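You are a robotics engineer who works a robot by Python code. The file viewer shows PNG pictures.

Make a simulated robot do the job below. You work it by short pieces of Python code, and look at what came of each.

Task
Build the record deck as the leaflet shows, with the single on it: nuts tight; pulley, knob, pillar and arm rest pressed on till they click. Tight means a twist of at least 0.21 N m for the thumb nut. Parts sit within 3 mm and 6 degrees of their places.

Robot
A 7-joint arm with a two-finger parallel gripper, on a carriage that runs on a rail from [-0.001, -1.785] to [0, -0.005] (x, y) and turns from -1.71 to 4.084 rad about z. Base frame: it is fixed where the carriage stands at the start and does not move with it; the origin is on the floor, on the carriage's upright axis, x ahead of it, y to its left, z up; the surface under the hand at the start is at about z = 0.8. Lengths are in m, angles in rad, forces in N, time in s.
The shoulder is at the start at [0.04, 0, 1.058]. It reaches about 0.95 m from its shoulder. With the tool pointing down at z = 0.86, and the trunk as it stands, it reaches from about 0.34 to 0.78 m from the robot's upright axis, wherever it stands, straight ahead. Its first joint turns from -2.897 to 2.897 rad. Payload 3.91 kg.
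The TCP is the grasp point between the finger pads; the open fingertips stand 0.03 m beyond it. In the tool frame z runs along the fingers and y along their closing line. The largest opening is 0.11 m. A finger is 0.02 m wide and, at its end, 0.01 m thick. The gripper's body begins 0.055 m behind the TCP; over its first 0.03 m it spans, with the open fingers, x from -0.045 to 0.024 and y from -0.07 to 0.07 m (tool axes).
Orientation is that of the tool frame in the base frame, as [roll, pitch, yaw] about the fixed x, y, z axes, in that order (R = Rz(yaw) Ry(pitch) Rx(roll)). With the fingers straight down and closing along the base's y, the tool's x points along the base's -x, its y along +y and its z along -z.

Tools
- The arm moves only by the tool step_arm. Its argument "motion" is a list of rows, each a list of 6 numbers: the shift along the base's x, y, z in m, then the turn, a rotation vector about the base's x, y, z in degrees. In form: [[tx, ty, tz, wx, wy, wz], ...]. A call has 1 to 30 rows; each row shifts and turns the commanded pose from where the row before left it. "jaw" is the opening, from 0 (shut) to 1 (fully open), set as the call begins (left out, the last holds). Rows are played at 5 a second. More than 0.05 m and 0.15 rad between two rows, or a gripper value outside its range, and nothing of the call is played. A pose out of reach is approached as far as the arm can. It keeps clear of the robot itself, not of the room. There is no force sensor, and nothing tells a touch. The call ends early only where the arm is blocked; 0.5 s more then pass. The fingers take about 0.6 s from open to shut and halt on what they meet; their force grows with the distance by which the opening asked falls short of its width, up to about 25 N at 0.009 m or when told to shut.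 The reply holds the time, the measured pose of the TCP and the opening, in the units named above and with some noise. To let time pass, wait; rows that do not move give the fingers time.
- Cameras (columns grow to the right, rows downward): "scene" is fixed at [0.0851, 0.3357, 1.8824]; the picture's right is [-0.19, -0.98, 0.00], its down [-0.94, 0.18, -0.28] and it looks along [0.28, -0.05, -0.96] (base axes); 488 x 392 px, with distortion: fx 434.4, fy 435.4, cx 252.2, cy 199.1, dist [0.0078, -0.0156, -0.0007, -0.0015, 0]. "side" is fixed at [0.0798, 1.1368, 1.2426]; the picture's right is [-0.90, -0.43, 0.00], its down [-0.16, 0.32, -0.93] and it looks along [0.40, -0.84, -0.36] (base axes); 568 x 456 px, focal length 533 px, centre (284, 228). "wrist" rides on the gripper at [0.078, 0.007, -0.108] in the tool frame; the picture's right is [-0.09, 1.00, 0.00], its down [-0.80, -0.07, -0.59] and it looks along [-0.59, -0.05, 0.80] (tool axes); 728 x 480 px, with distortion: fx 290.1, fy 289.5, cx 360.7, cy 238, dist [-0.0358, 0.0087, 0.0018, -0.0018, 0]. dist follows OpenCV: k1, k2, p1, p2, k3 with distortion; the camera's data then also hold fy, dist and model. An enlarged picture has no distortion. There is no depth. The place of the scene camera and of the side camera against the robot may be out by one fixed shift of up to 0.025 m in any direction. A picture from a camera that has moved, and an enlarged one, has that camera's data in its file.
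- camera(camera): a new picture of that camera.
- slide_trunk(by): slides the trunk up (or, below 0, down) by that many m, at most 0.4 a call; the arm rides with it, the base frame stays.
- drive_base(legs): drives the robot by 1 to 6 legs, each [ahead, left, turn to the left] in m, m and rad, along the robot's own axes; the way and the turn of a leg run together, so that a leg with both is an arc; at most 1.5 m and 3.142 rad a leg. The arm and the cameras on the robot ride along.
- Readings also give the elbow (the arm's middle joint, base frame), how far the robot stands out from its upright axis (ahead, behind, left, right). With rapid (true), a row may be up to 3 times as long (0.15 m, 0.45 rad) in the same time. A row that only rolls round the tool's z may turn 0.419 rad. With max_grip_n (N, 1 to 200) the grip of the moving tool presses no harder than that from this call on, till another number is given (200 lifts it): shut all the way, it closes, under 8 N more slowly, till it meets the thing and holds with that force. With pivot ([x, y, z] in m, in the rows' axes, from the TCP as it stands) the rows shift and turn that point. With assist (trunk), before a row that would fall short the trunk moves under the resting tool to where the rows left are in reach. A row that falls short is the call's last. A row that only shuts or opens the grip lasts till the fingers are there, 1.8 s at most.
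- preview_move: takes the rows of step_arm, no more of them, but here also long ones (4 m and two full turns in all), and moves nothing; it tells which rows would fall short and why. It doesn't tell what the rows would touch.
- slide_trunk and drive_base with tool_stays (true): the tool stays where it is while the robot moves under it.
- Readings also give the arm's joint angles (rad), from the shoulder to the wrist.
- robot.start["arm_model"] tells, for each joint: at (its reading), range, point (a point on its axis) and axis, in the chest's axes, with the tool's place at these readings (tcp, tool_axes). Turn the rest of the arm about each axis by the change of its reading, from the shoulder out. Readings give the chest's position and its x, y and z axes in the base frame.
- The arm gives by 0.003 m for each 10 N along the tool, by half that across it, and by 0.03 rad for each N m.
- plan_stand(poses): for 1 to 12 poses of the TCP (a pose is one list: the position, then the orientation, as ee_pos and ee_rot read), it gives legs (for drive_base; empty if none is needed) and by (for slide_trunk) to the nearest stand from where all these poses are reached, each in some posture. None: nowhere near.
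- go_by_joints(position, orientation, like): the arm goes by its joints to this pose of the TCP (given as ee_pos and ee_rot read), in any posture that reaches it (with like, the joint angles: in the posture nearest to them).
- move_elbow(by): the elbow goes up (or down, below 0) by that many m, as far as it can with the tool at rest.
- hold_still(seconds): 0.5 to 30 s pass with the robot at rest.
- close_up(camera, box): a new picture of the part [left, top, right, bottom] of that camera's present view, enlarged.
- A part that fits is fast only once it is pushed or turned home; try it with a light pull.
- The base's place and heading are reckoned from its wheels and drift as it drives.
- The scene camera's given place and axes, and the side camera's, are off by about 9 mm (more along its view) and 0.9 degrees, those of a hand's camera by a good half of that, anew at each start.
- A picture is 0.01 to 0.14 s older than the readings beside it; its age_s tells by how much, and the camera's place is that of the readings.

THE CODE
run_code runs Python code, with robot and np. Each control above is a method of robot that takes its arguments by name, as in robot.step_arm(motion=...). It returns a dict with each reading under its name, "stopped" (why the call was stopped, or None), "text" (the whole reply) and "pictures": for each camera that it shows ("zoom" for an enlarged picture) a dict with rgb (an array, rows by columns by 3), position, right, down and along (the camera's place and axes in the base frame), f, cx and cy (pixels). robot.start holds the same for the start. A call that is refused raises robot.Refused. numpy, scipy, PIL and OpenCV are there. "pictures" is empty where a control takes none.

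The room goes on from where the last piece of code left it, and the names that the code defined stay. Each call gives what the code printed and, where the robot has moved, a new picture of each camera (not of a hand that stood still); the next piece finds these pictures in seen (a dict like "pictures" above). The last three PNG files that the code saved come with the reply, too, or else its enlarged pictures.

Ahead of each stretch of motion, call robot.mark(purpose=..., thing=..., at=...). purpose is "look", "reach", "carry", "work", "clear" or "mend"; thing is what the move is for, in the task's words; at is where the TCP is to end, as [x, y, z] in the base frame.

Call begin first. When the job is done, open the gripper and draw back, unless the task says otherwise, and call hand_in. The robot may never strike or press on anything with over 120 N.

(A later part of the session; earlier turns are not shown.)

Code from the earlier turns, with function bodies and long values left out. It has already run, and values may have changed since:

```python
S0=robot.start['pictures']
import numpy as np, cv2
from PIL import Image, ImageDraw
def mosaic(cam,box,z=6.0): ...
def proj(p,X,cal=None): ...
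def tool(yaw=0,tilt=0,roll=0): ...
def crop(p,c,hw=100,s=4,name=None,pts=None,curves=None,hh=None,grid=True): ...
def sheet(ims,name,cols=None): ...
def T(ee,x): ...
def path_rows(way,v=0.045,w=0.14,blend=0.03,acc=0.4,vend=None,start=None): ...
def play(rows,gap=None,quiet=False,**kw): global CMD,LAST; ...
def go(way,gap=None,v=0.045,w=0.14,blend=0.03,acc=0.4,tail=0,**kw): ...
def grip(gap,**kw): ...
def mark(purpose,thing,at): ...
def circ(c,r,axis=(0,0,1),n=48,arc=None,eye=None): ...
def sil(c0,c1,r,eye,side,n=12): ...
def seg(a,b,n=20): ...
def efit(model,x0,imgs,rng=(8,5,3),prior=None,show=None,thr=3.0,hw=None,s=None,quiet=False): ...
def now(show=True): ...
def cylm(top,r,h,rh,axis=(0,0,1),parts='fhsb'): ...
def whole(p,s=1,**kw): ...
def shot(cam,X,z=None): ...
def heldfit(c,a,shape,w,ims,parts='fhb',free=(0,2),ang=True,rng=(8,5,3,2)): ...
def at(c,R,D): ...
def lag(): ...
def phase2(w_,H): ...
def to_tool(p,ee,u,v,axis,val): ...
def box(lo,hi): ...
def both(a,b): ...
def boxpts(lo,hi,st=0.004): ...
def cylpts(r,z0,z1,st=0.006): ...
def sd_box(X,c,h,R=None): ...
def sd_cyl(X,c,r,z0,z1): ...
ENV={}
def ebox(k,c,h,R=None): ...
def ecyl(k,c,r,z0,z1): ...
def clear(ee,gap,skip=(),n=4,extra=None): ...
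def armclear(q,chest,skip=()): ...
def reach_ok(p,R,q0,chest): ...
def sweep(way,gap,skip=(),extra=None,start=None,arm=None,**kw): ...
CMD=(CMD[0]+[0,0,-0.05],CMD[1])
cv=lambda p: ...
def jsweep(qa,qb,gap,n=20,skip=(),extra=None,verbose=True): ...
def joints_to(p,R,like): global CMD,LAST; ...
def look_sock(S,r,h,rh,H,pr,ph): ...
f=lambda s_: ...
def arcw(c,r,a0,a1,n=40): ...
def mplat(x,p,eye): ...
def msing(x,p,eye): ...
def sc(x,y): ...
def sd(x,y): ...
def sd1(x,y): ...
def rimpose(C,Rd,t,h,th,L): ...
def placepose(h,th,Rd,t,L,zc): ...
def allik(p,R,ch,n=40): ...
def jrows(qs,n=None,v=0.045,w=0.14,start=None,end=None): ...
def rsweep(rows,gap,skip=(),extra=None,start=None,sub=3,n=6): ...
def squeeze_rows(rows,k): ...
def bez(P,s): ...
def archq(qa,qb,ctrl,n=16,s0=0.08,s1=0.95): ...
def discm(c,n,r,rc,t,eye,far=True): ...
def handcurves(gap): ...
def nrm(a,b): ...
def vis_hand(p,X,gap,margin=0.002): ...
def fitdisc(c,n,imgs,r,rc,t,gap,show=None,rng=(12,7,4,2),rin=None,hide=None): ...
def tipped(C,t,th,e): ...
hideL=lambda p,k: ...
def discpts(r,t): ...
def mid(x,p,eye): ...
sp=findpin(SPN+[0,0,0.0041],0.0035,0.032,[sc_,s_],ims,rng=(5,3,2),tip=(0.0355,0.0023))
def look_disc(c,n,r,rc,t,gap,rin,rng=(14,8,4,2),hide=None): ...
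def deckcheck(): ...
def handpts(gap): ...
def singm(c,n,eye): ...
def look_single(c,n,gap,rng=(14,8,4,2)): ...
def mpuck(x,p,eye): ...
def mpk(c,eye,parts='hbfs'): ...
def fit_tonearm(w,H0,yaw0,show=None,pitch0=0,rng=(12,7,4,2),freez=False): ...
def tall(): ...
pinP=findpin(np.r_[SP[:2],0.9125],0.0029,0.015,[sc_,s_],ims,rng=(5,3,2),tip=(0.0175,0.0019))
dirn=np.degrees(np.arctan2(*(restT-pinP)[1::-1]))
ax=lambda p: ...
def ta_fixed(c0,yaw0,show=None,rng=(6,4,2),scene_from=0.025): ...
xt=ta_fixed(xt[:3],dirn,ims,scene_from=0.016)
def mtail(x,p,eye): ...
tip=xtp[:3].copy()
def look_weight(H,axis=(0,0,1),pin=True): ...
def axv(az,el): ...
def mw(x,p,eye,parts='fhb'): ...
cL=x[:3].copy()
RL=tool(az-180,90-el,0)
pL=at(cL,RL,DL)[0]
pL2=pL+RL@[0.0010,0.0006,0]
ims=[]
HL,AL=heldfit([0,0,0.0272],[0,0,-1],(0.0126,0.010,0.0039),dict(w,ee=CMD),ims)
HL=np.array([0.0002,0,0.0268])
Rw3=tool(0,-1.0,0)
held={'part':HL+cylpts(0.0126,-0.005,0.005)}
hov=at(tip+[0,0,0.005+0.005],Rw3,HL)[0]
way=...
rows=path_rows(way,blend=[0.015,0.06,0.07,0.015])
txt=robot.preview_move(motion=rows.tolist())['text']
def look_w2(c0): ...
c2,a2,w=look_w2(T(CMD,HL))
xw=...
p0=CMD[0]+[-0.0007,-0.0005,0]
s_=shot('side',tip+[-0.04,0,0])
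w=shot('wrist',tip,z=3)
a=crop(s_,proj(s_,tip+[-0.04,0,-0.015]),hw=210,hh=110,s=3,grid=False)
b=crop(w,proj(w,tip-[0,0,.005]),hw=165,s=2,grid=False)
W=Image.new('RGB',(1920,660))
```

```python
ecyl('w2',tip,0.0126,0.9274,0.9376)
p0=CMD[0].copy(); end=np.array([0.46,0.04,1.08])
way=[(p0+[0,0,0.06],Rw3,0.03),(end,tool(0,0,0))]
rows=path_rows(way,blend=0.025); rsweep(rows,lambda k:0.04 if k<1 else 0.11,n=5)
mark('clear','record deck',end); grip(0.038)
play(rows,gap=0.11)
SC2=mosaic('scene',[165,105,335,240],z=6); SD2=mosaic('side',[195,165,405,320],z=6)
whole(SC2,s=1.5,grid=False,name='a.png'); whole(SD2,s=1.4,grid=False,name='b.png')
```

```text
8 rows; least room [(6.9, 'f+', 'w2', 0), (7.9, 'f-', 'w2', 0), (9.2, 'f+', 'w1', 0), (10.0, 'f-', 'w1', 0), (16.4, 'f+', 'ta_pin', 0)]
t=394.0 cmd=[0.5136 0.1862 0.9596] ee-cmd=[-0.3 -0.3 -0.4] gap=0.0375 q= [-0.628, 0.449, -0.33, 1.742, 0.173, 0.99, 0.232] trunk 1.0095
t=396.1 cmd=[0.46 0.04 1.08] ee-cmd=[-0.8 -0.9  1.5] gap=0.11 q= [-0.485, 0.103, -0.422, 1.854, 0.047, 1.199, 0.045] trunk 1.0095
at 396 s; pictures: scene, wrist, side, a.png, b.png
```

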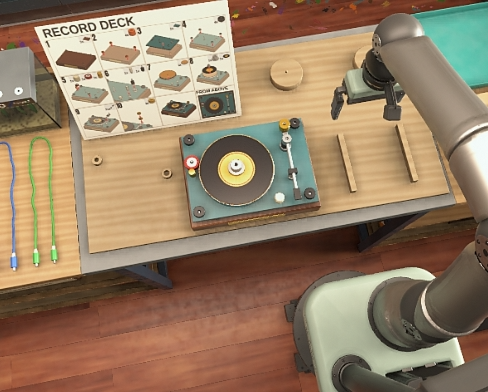

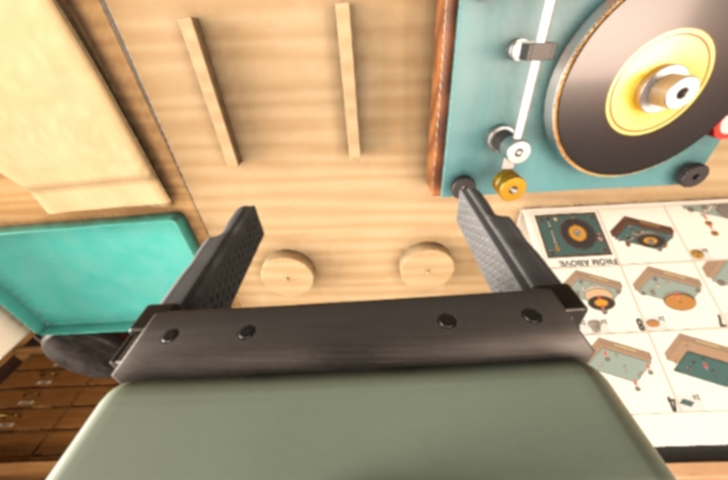

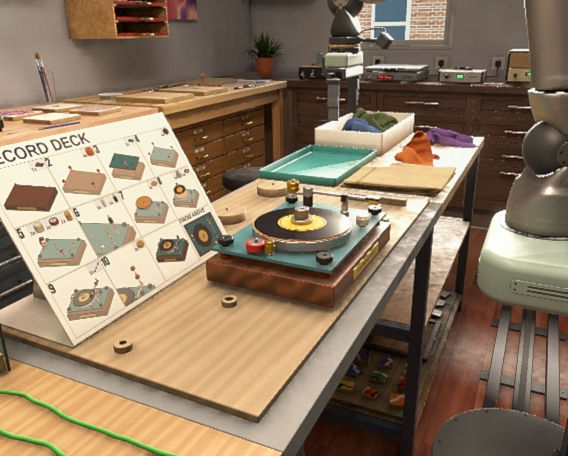

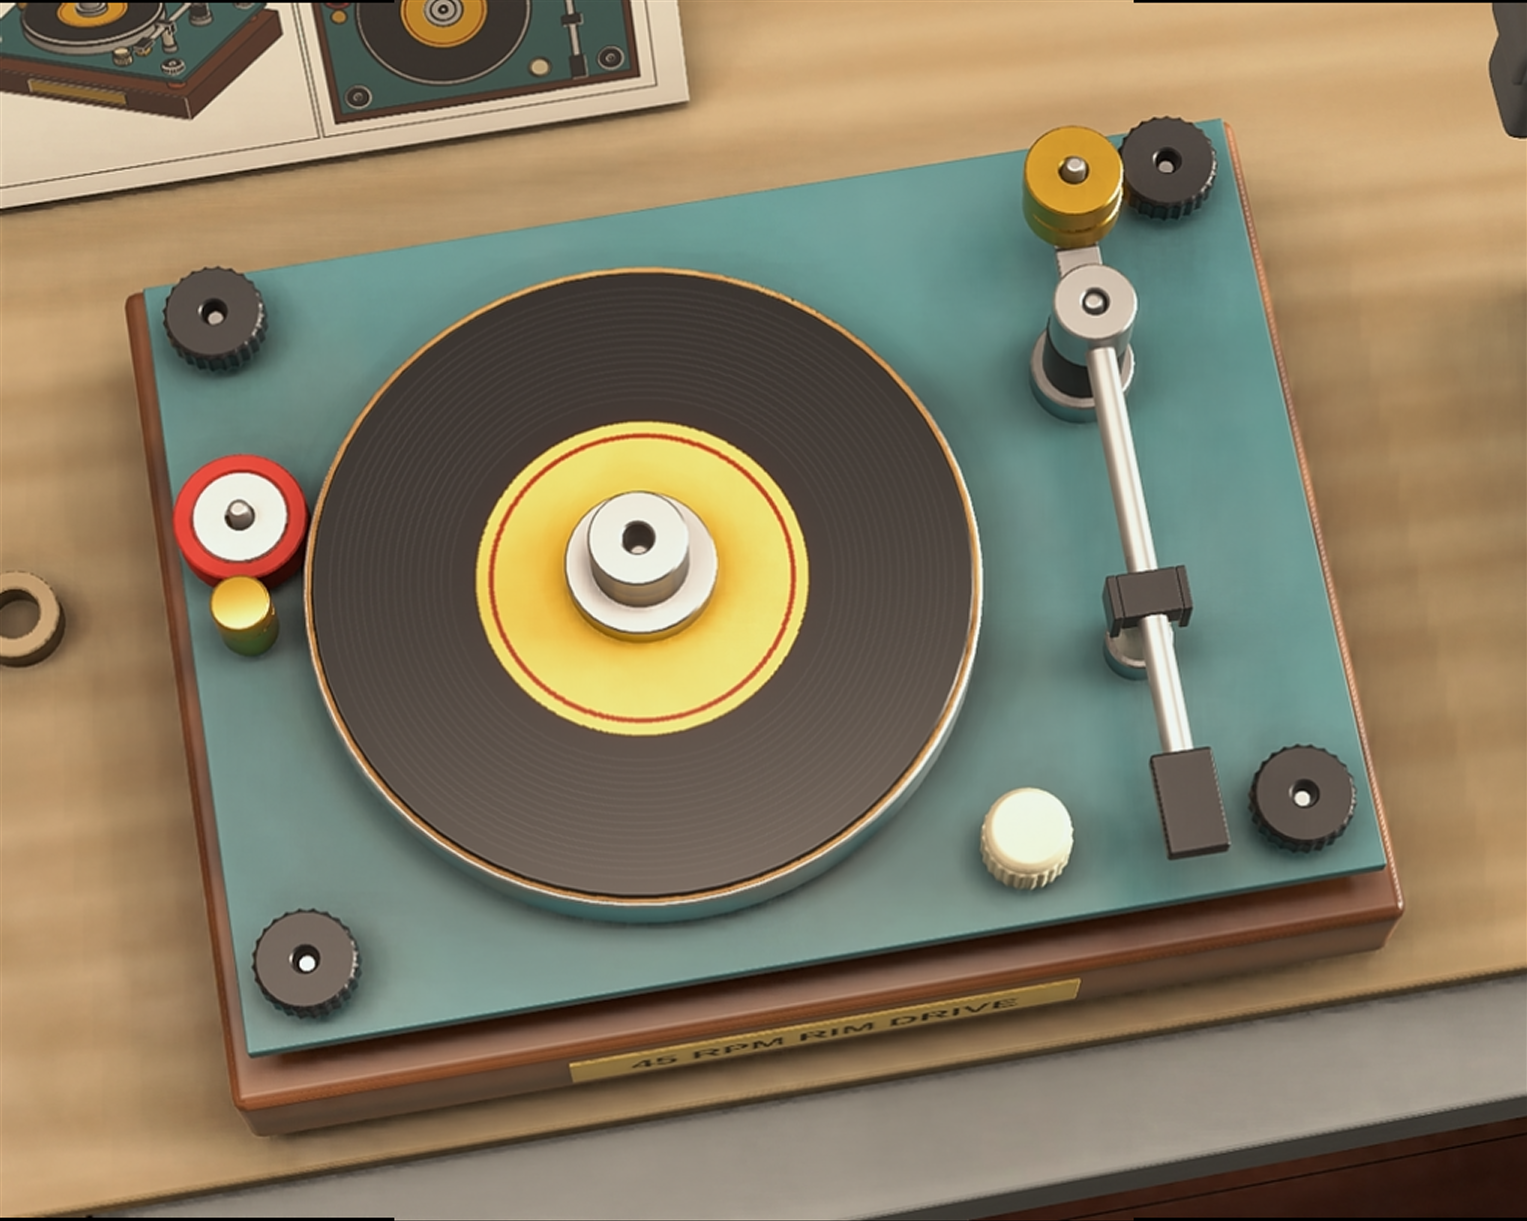

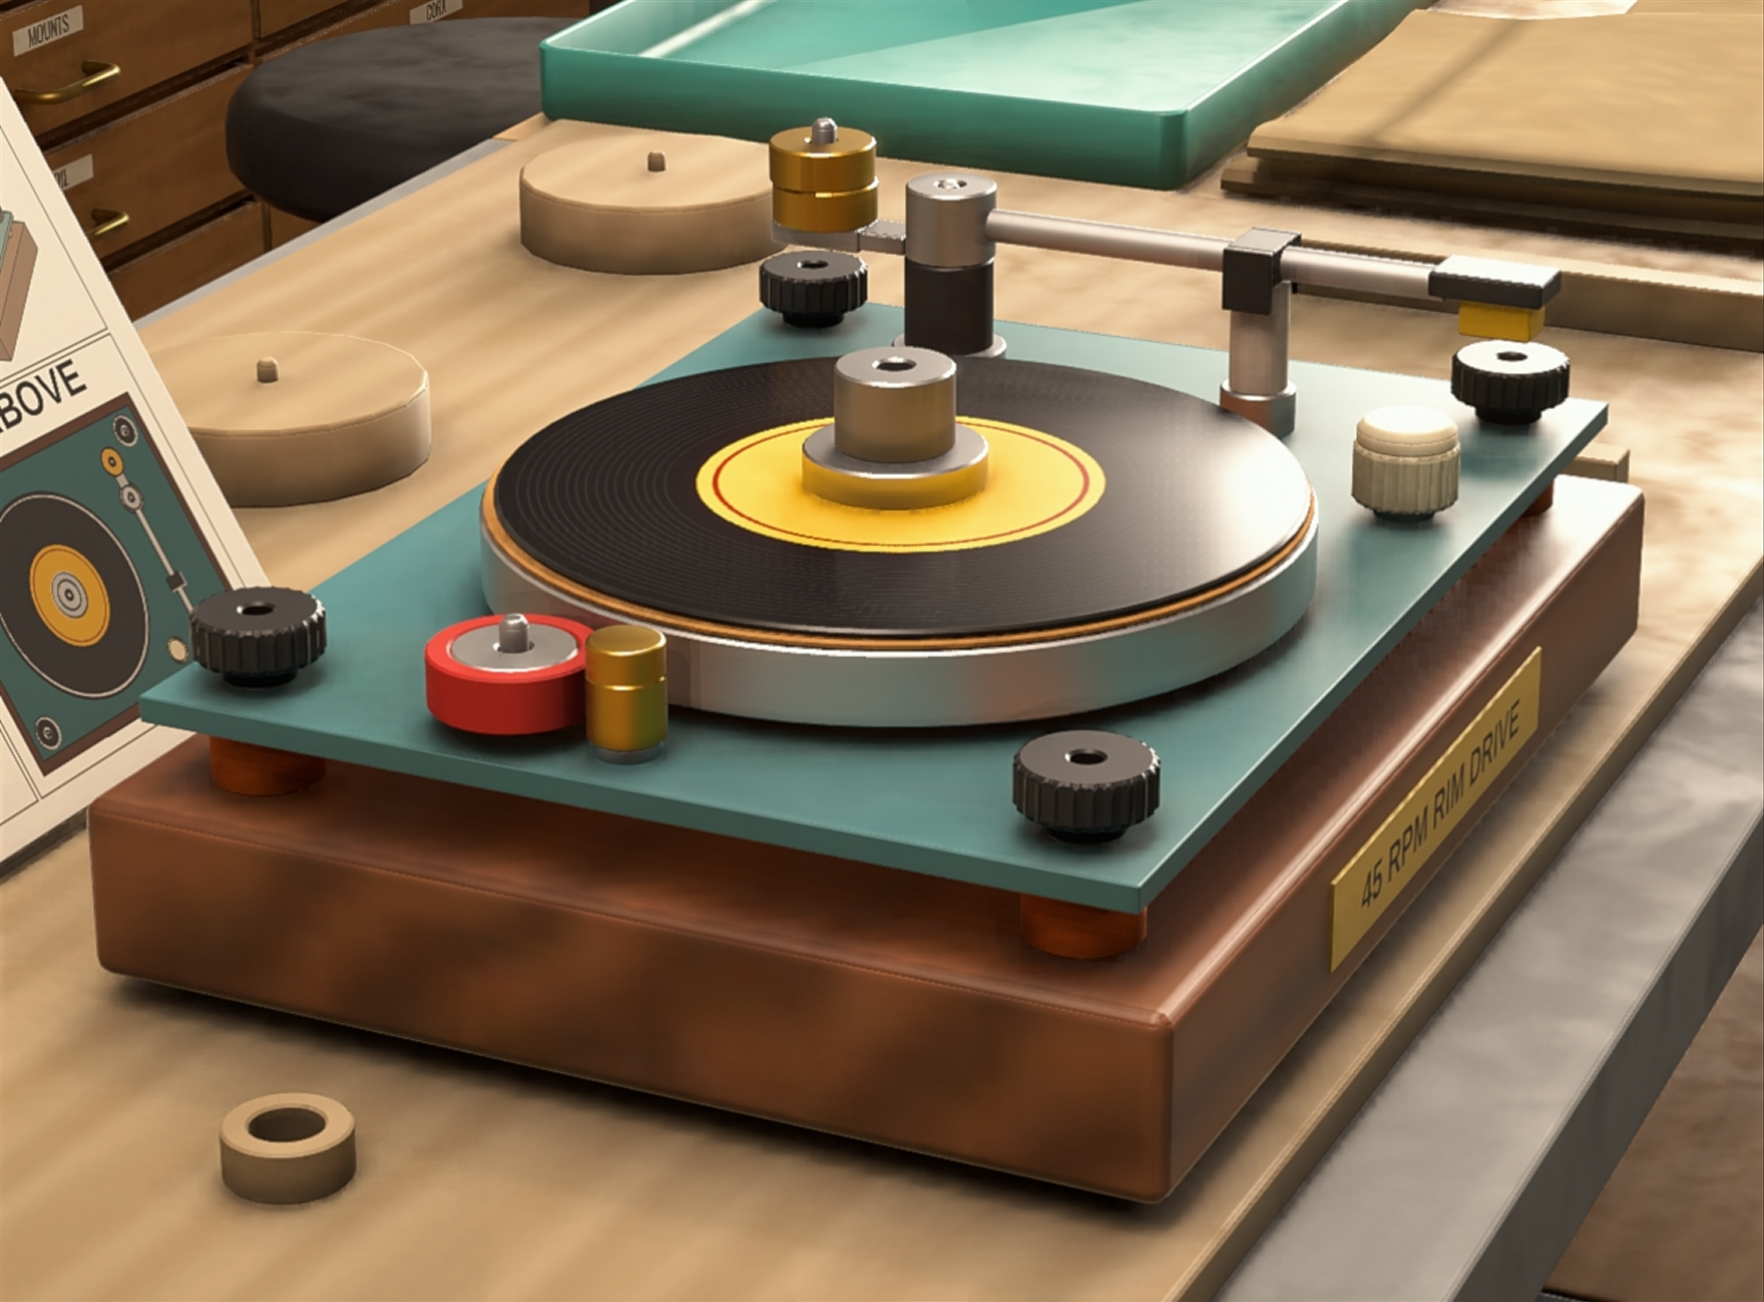

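```python
ims=[]
xt2=ta_fixed(xt[:3],dirn,ims,scene_from=0.016); deckcheck()
sc_=shot('scene',sp+[0,0,.02],z=3.6); s_=shot('side',sp+[0,0,.02],z=4)
fitdisc(np.r_[sp[:2],0.9033],nrm(0,0),[sc_,s_],0.087,0.0868,0.002,0.11,None,rin=0.0438,rng=(6,4,2))
L=mosaic('scene',[30,0,245,142],z=6); whole(L,s=1.45,grid=False,name='a.png')
a=Image.fromarray(S0['scene']['rgb']); b=Image.fromarray(robot.camera(camera='scene')['pictures']['scene']['rgb'])
sheet([a.resize((976,784)),b.resize((976,784))],'b.png')
```

```text
inliers ['79/82', '51/96']
  hub bottom less pillar top mm [ 0.14 -0.58 -2.85] | saddle underside less rest top mm [ 0.24  0.37 -1.59] | yaw 178.23 pitch -0.9
  inliers ['70/90', '48/60']
  deck moved mm [0.29 0.91] deg 0.17
  inliers ['181/192', '176/192']
  disc top [0.4369 0.3159 0.9033] tilt deg 0.08 toward -106 | in hand mm [ 23.1 275.9 176.7] axis [ 0.    -0.001 -1.   ]
at 396 s; pictures: a.png, b.png
```

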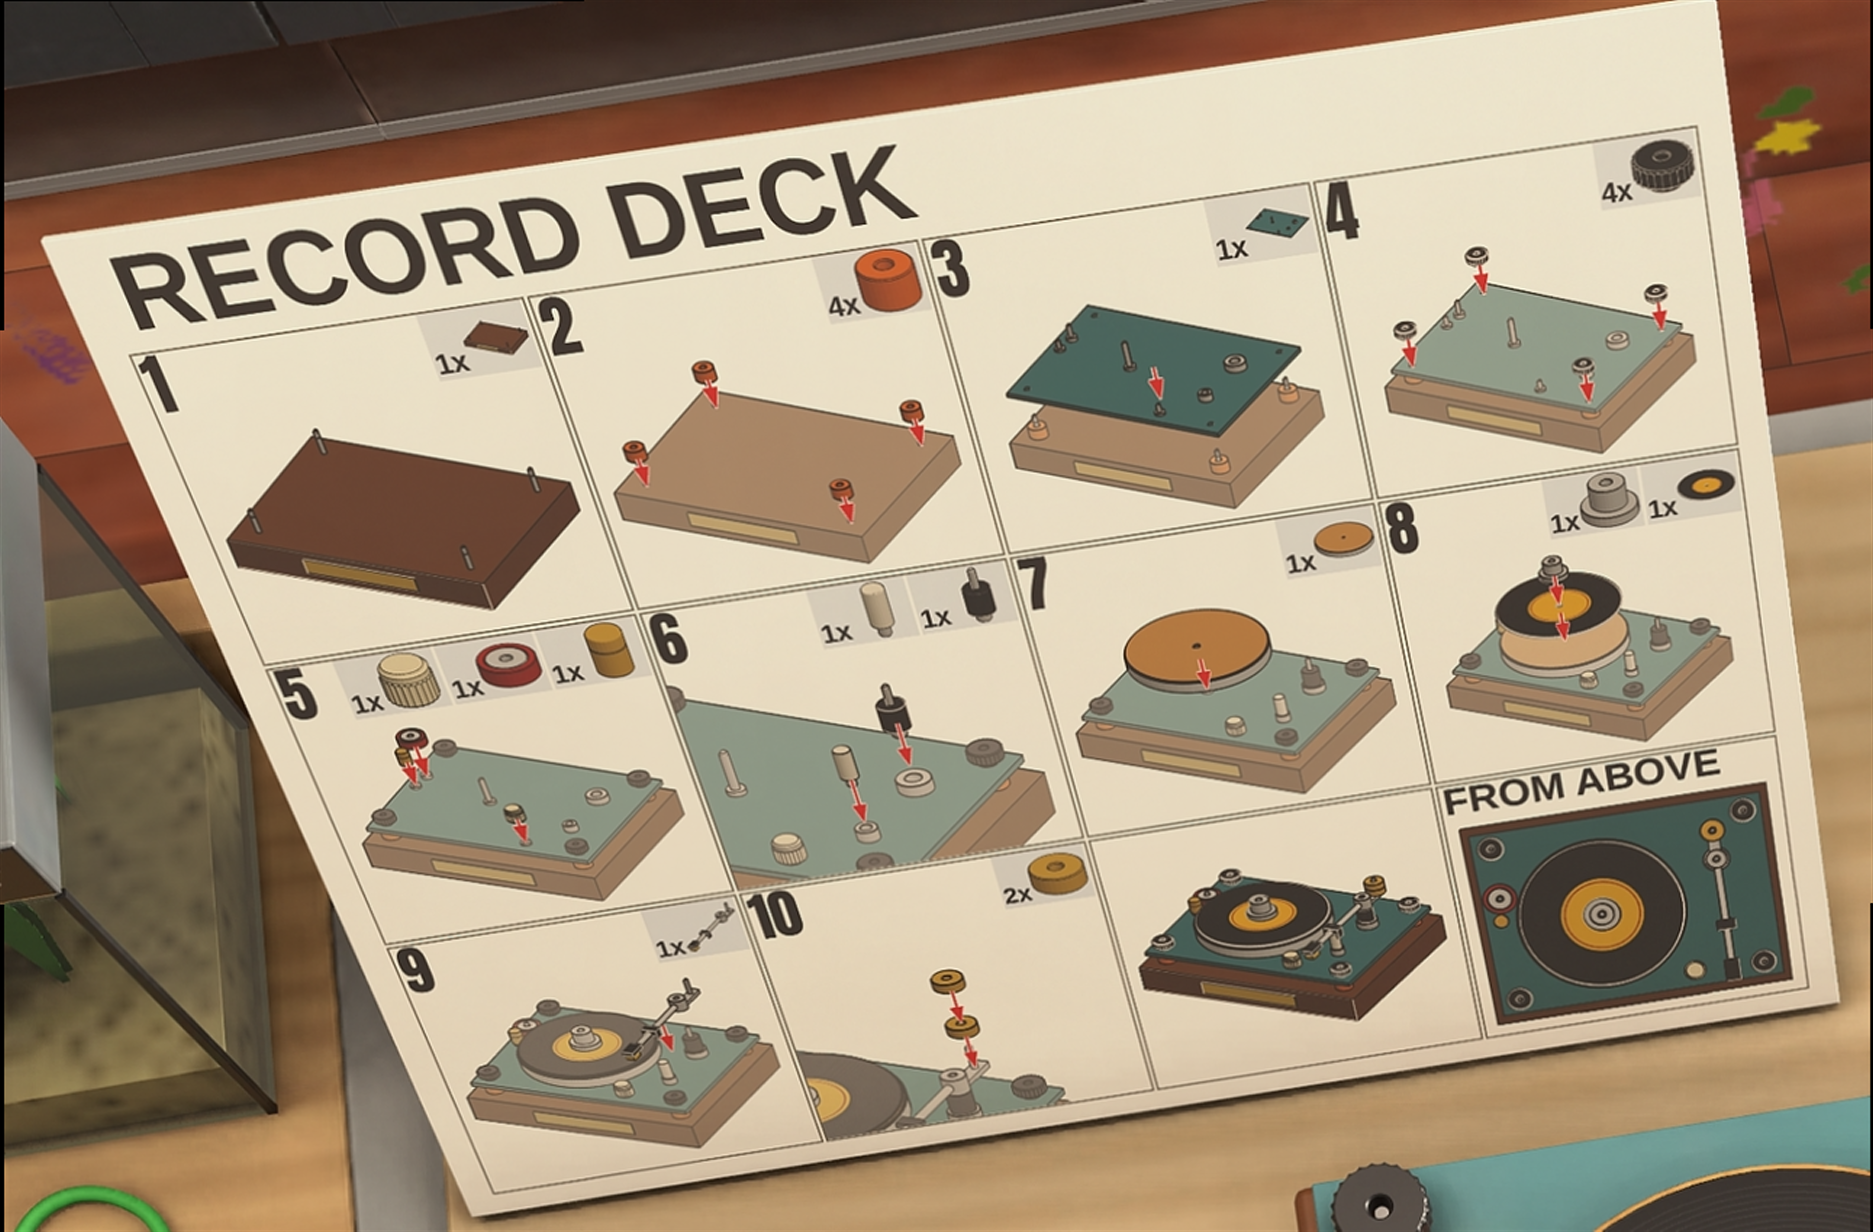

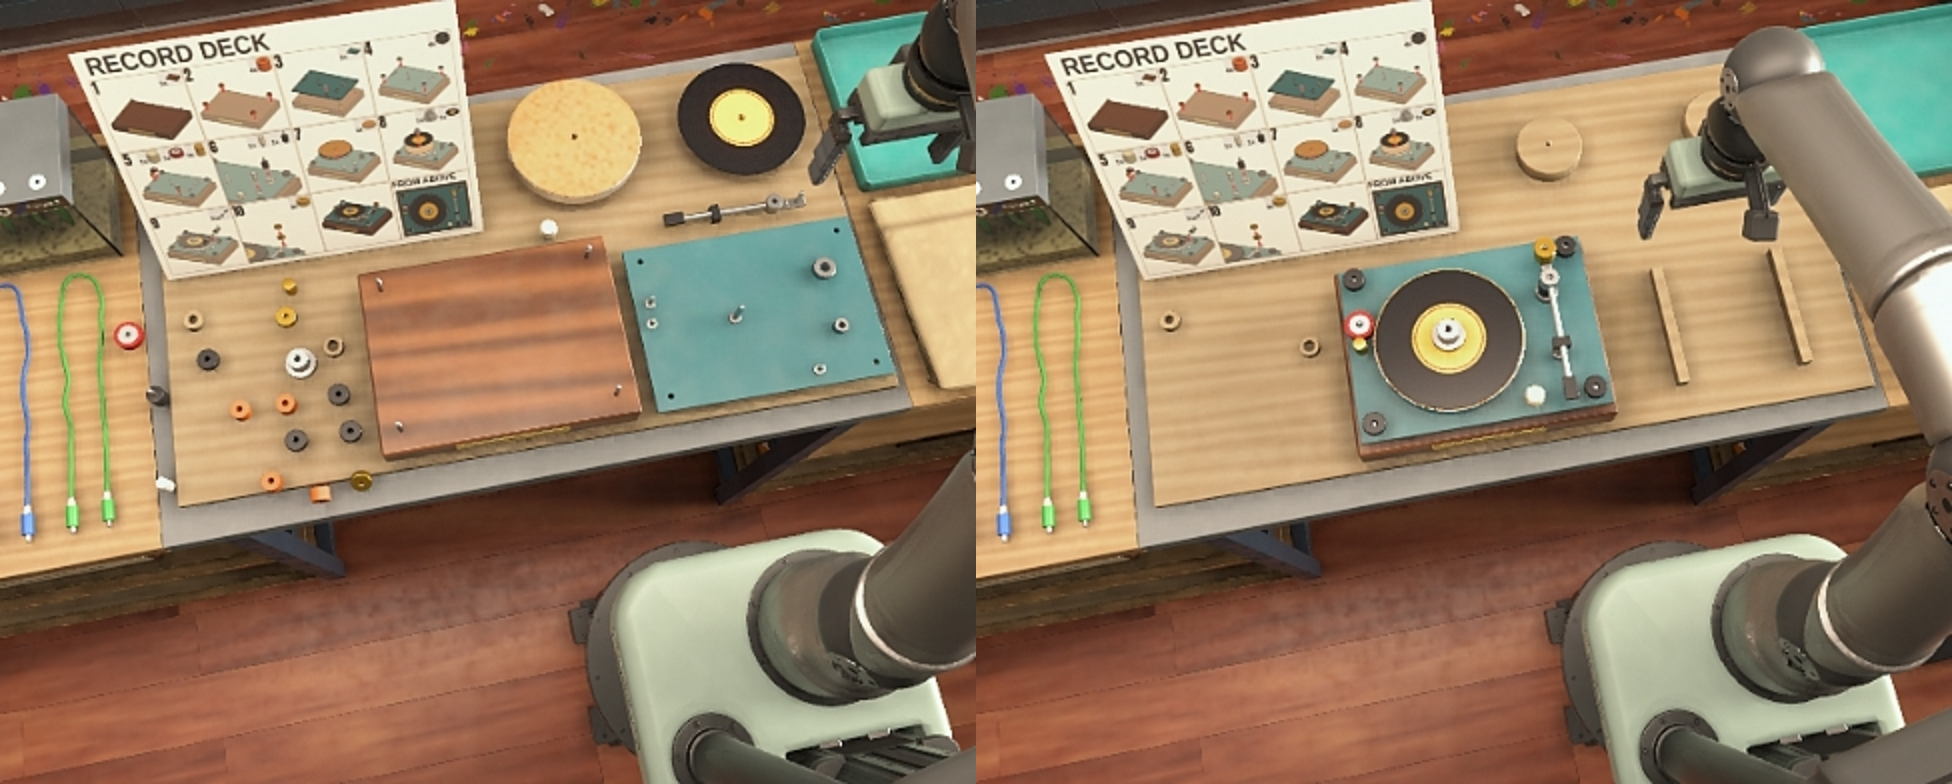

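Request:
hand_in()

```text
Handed in.
```

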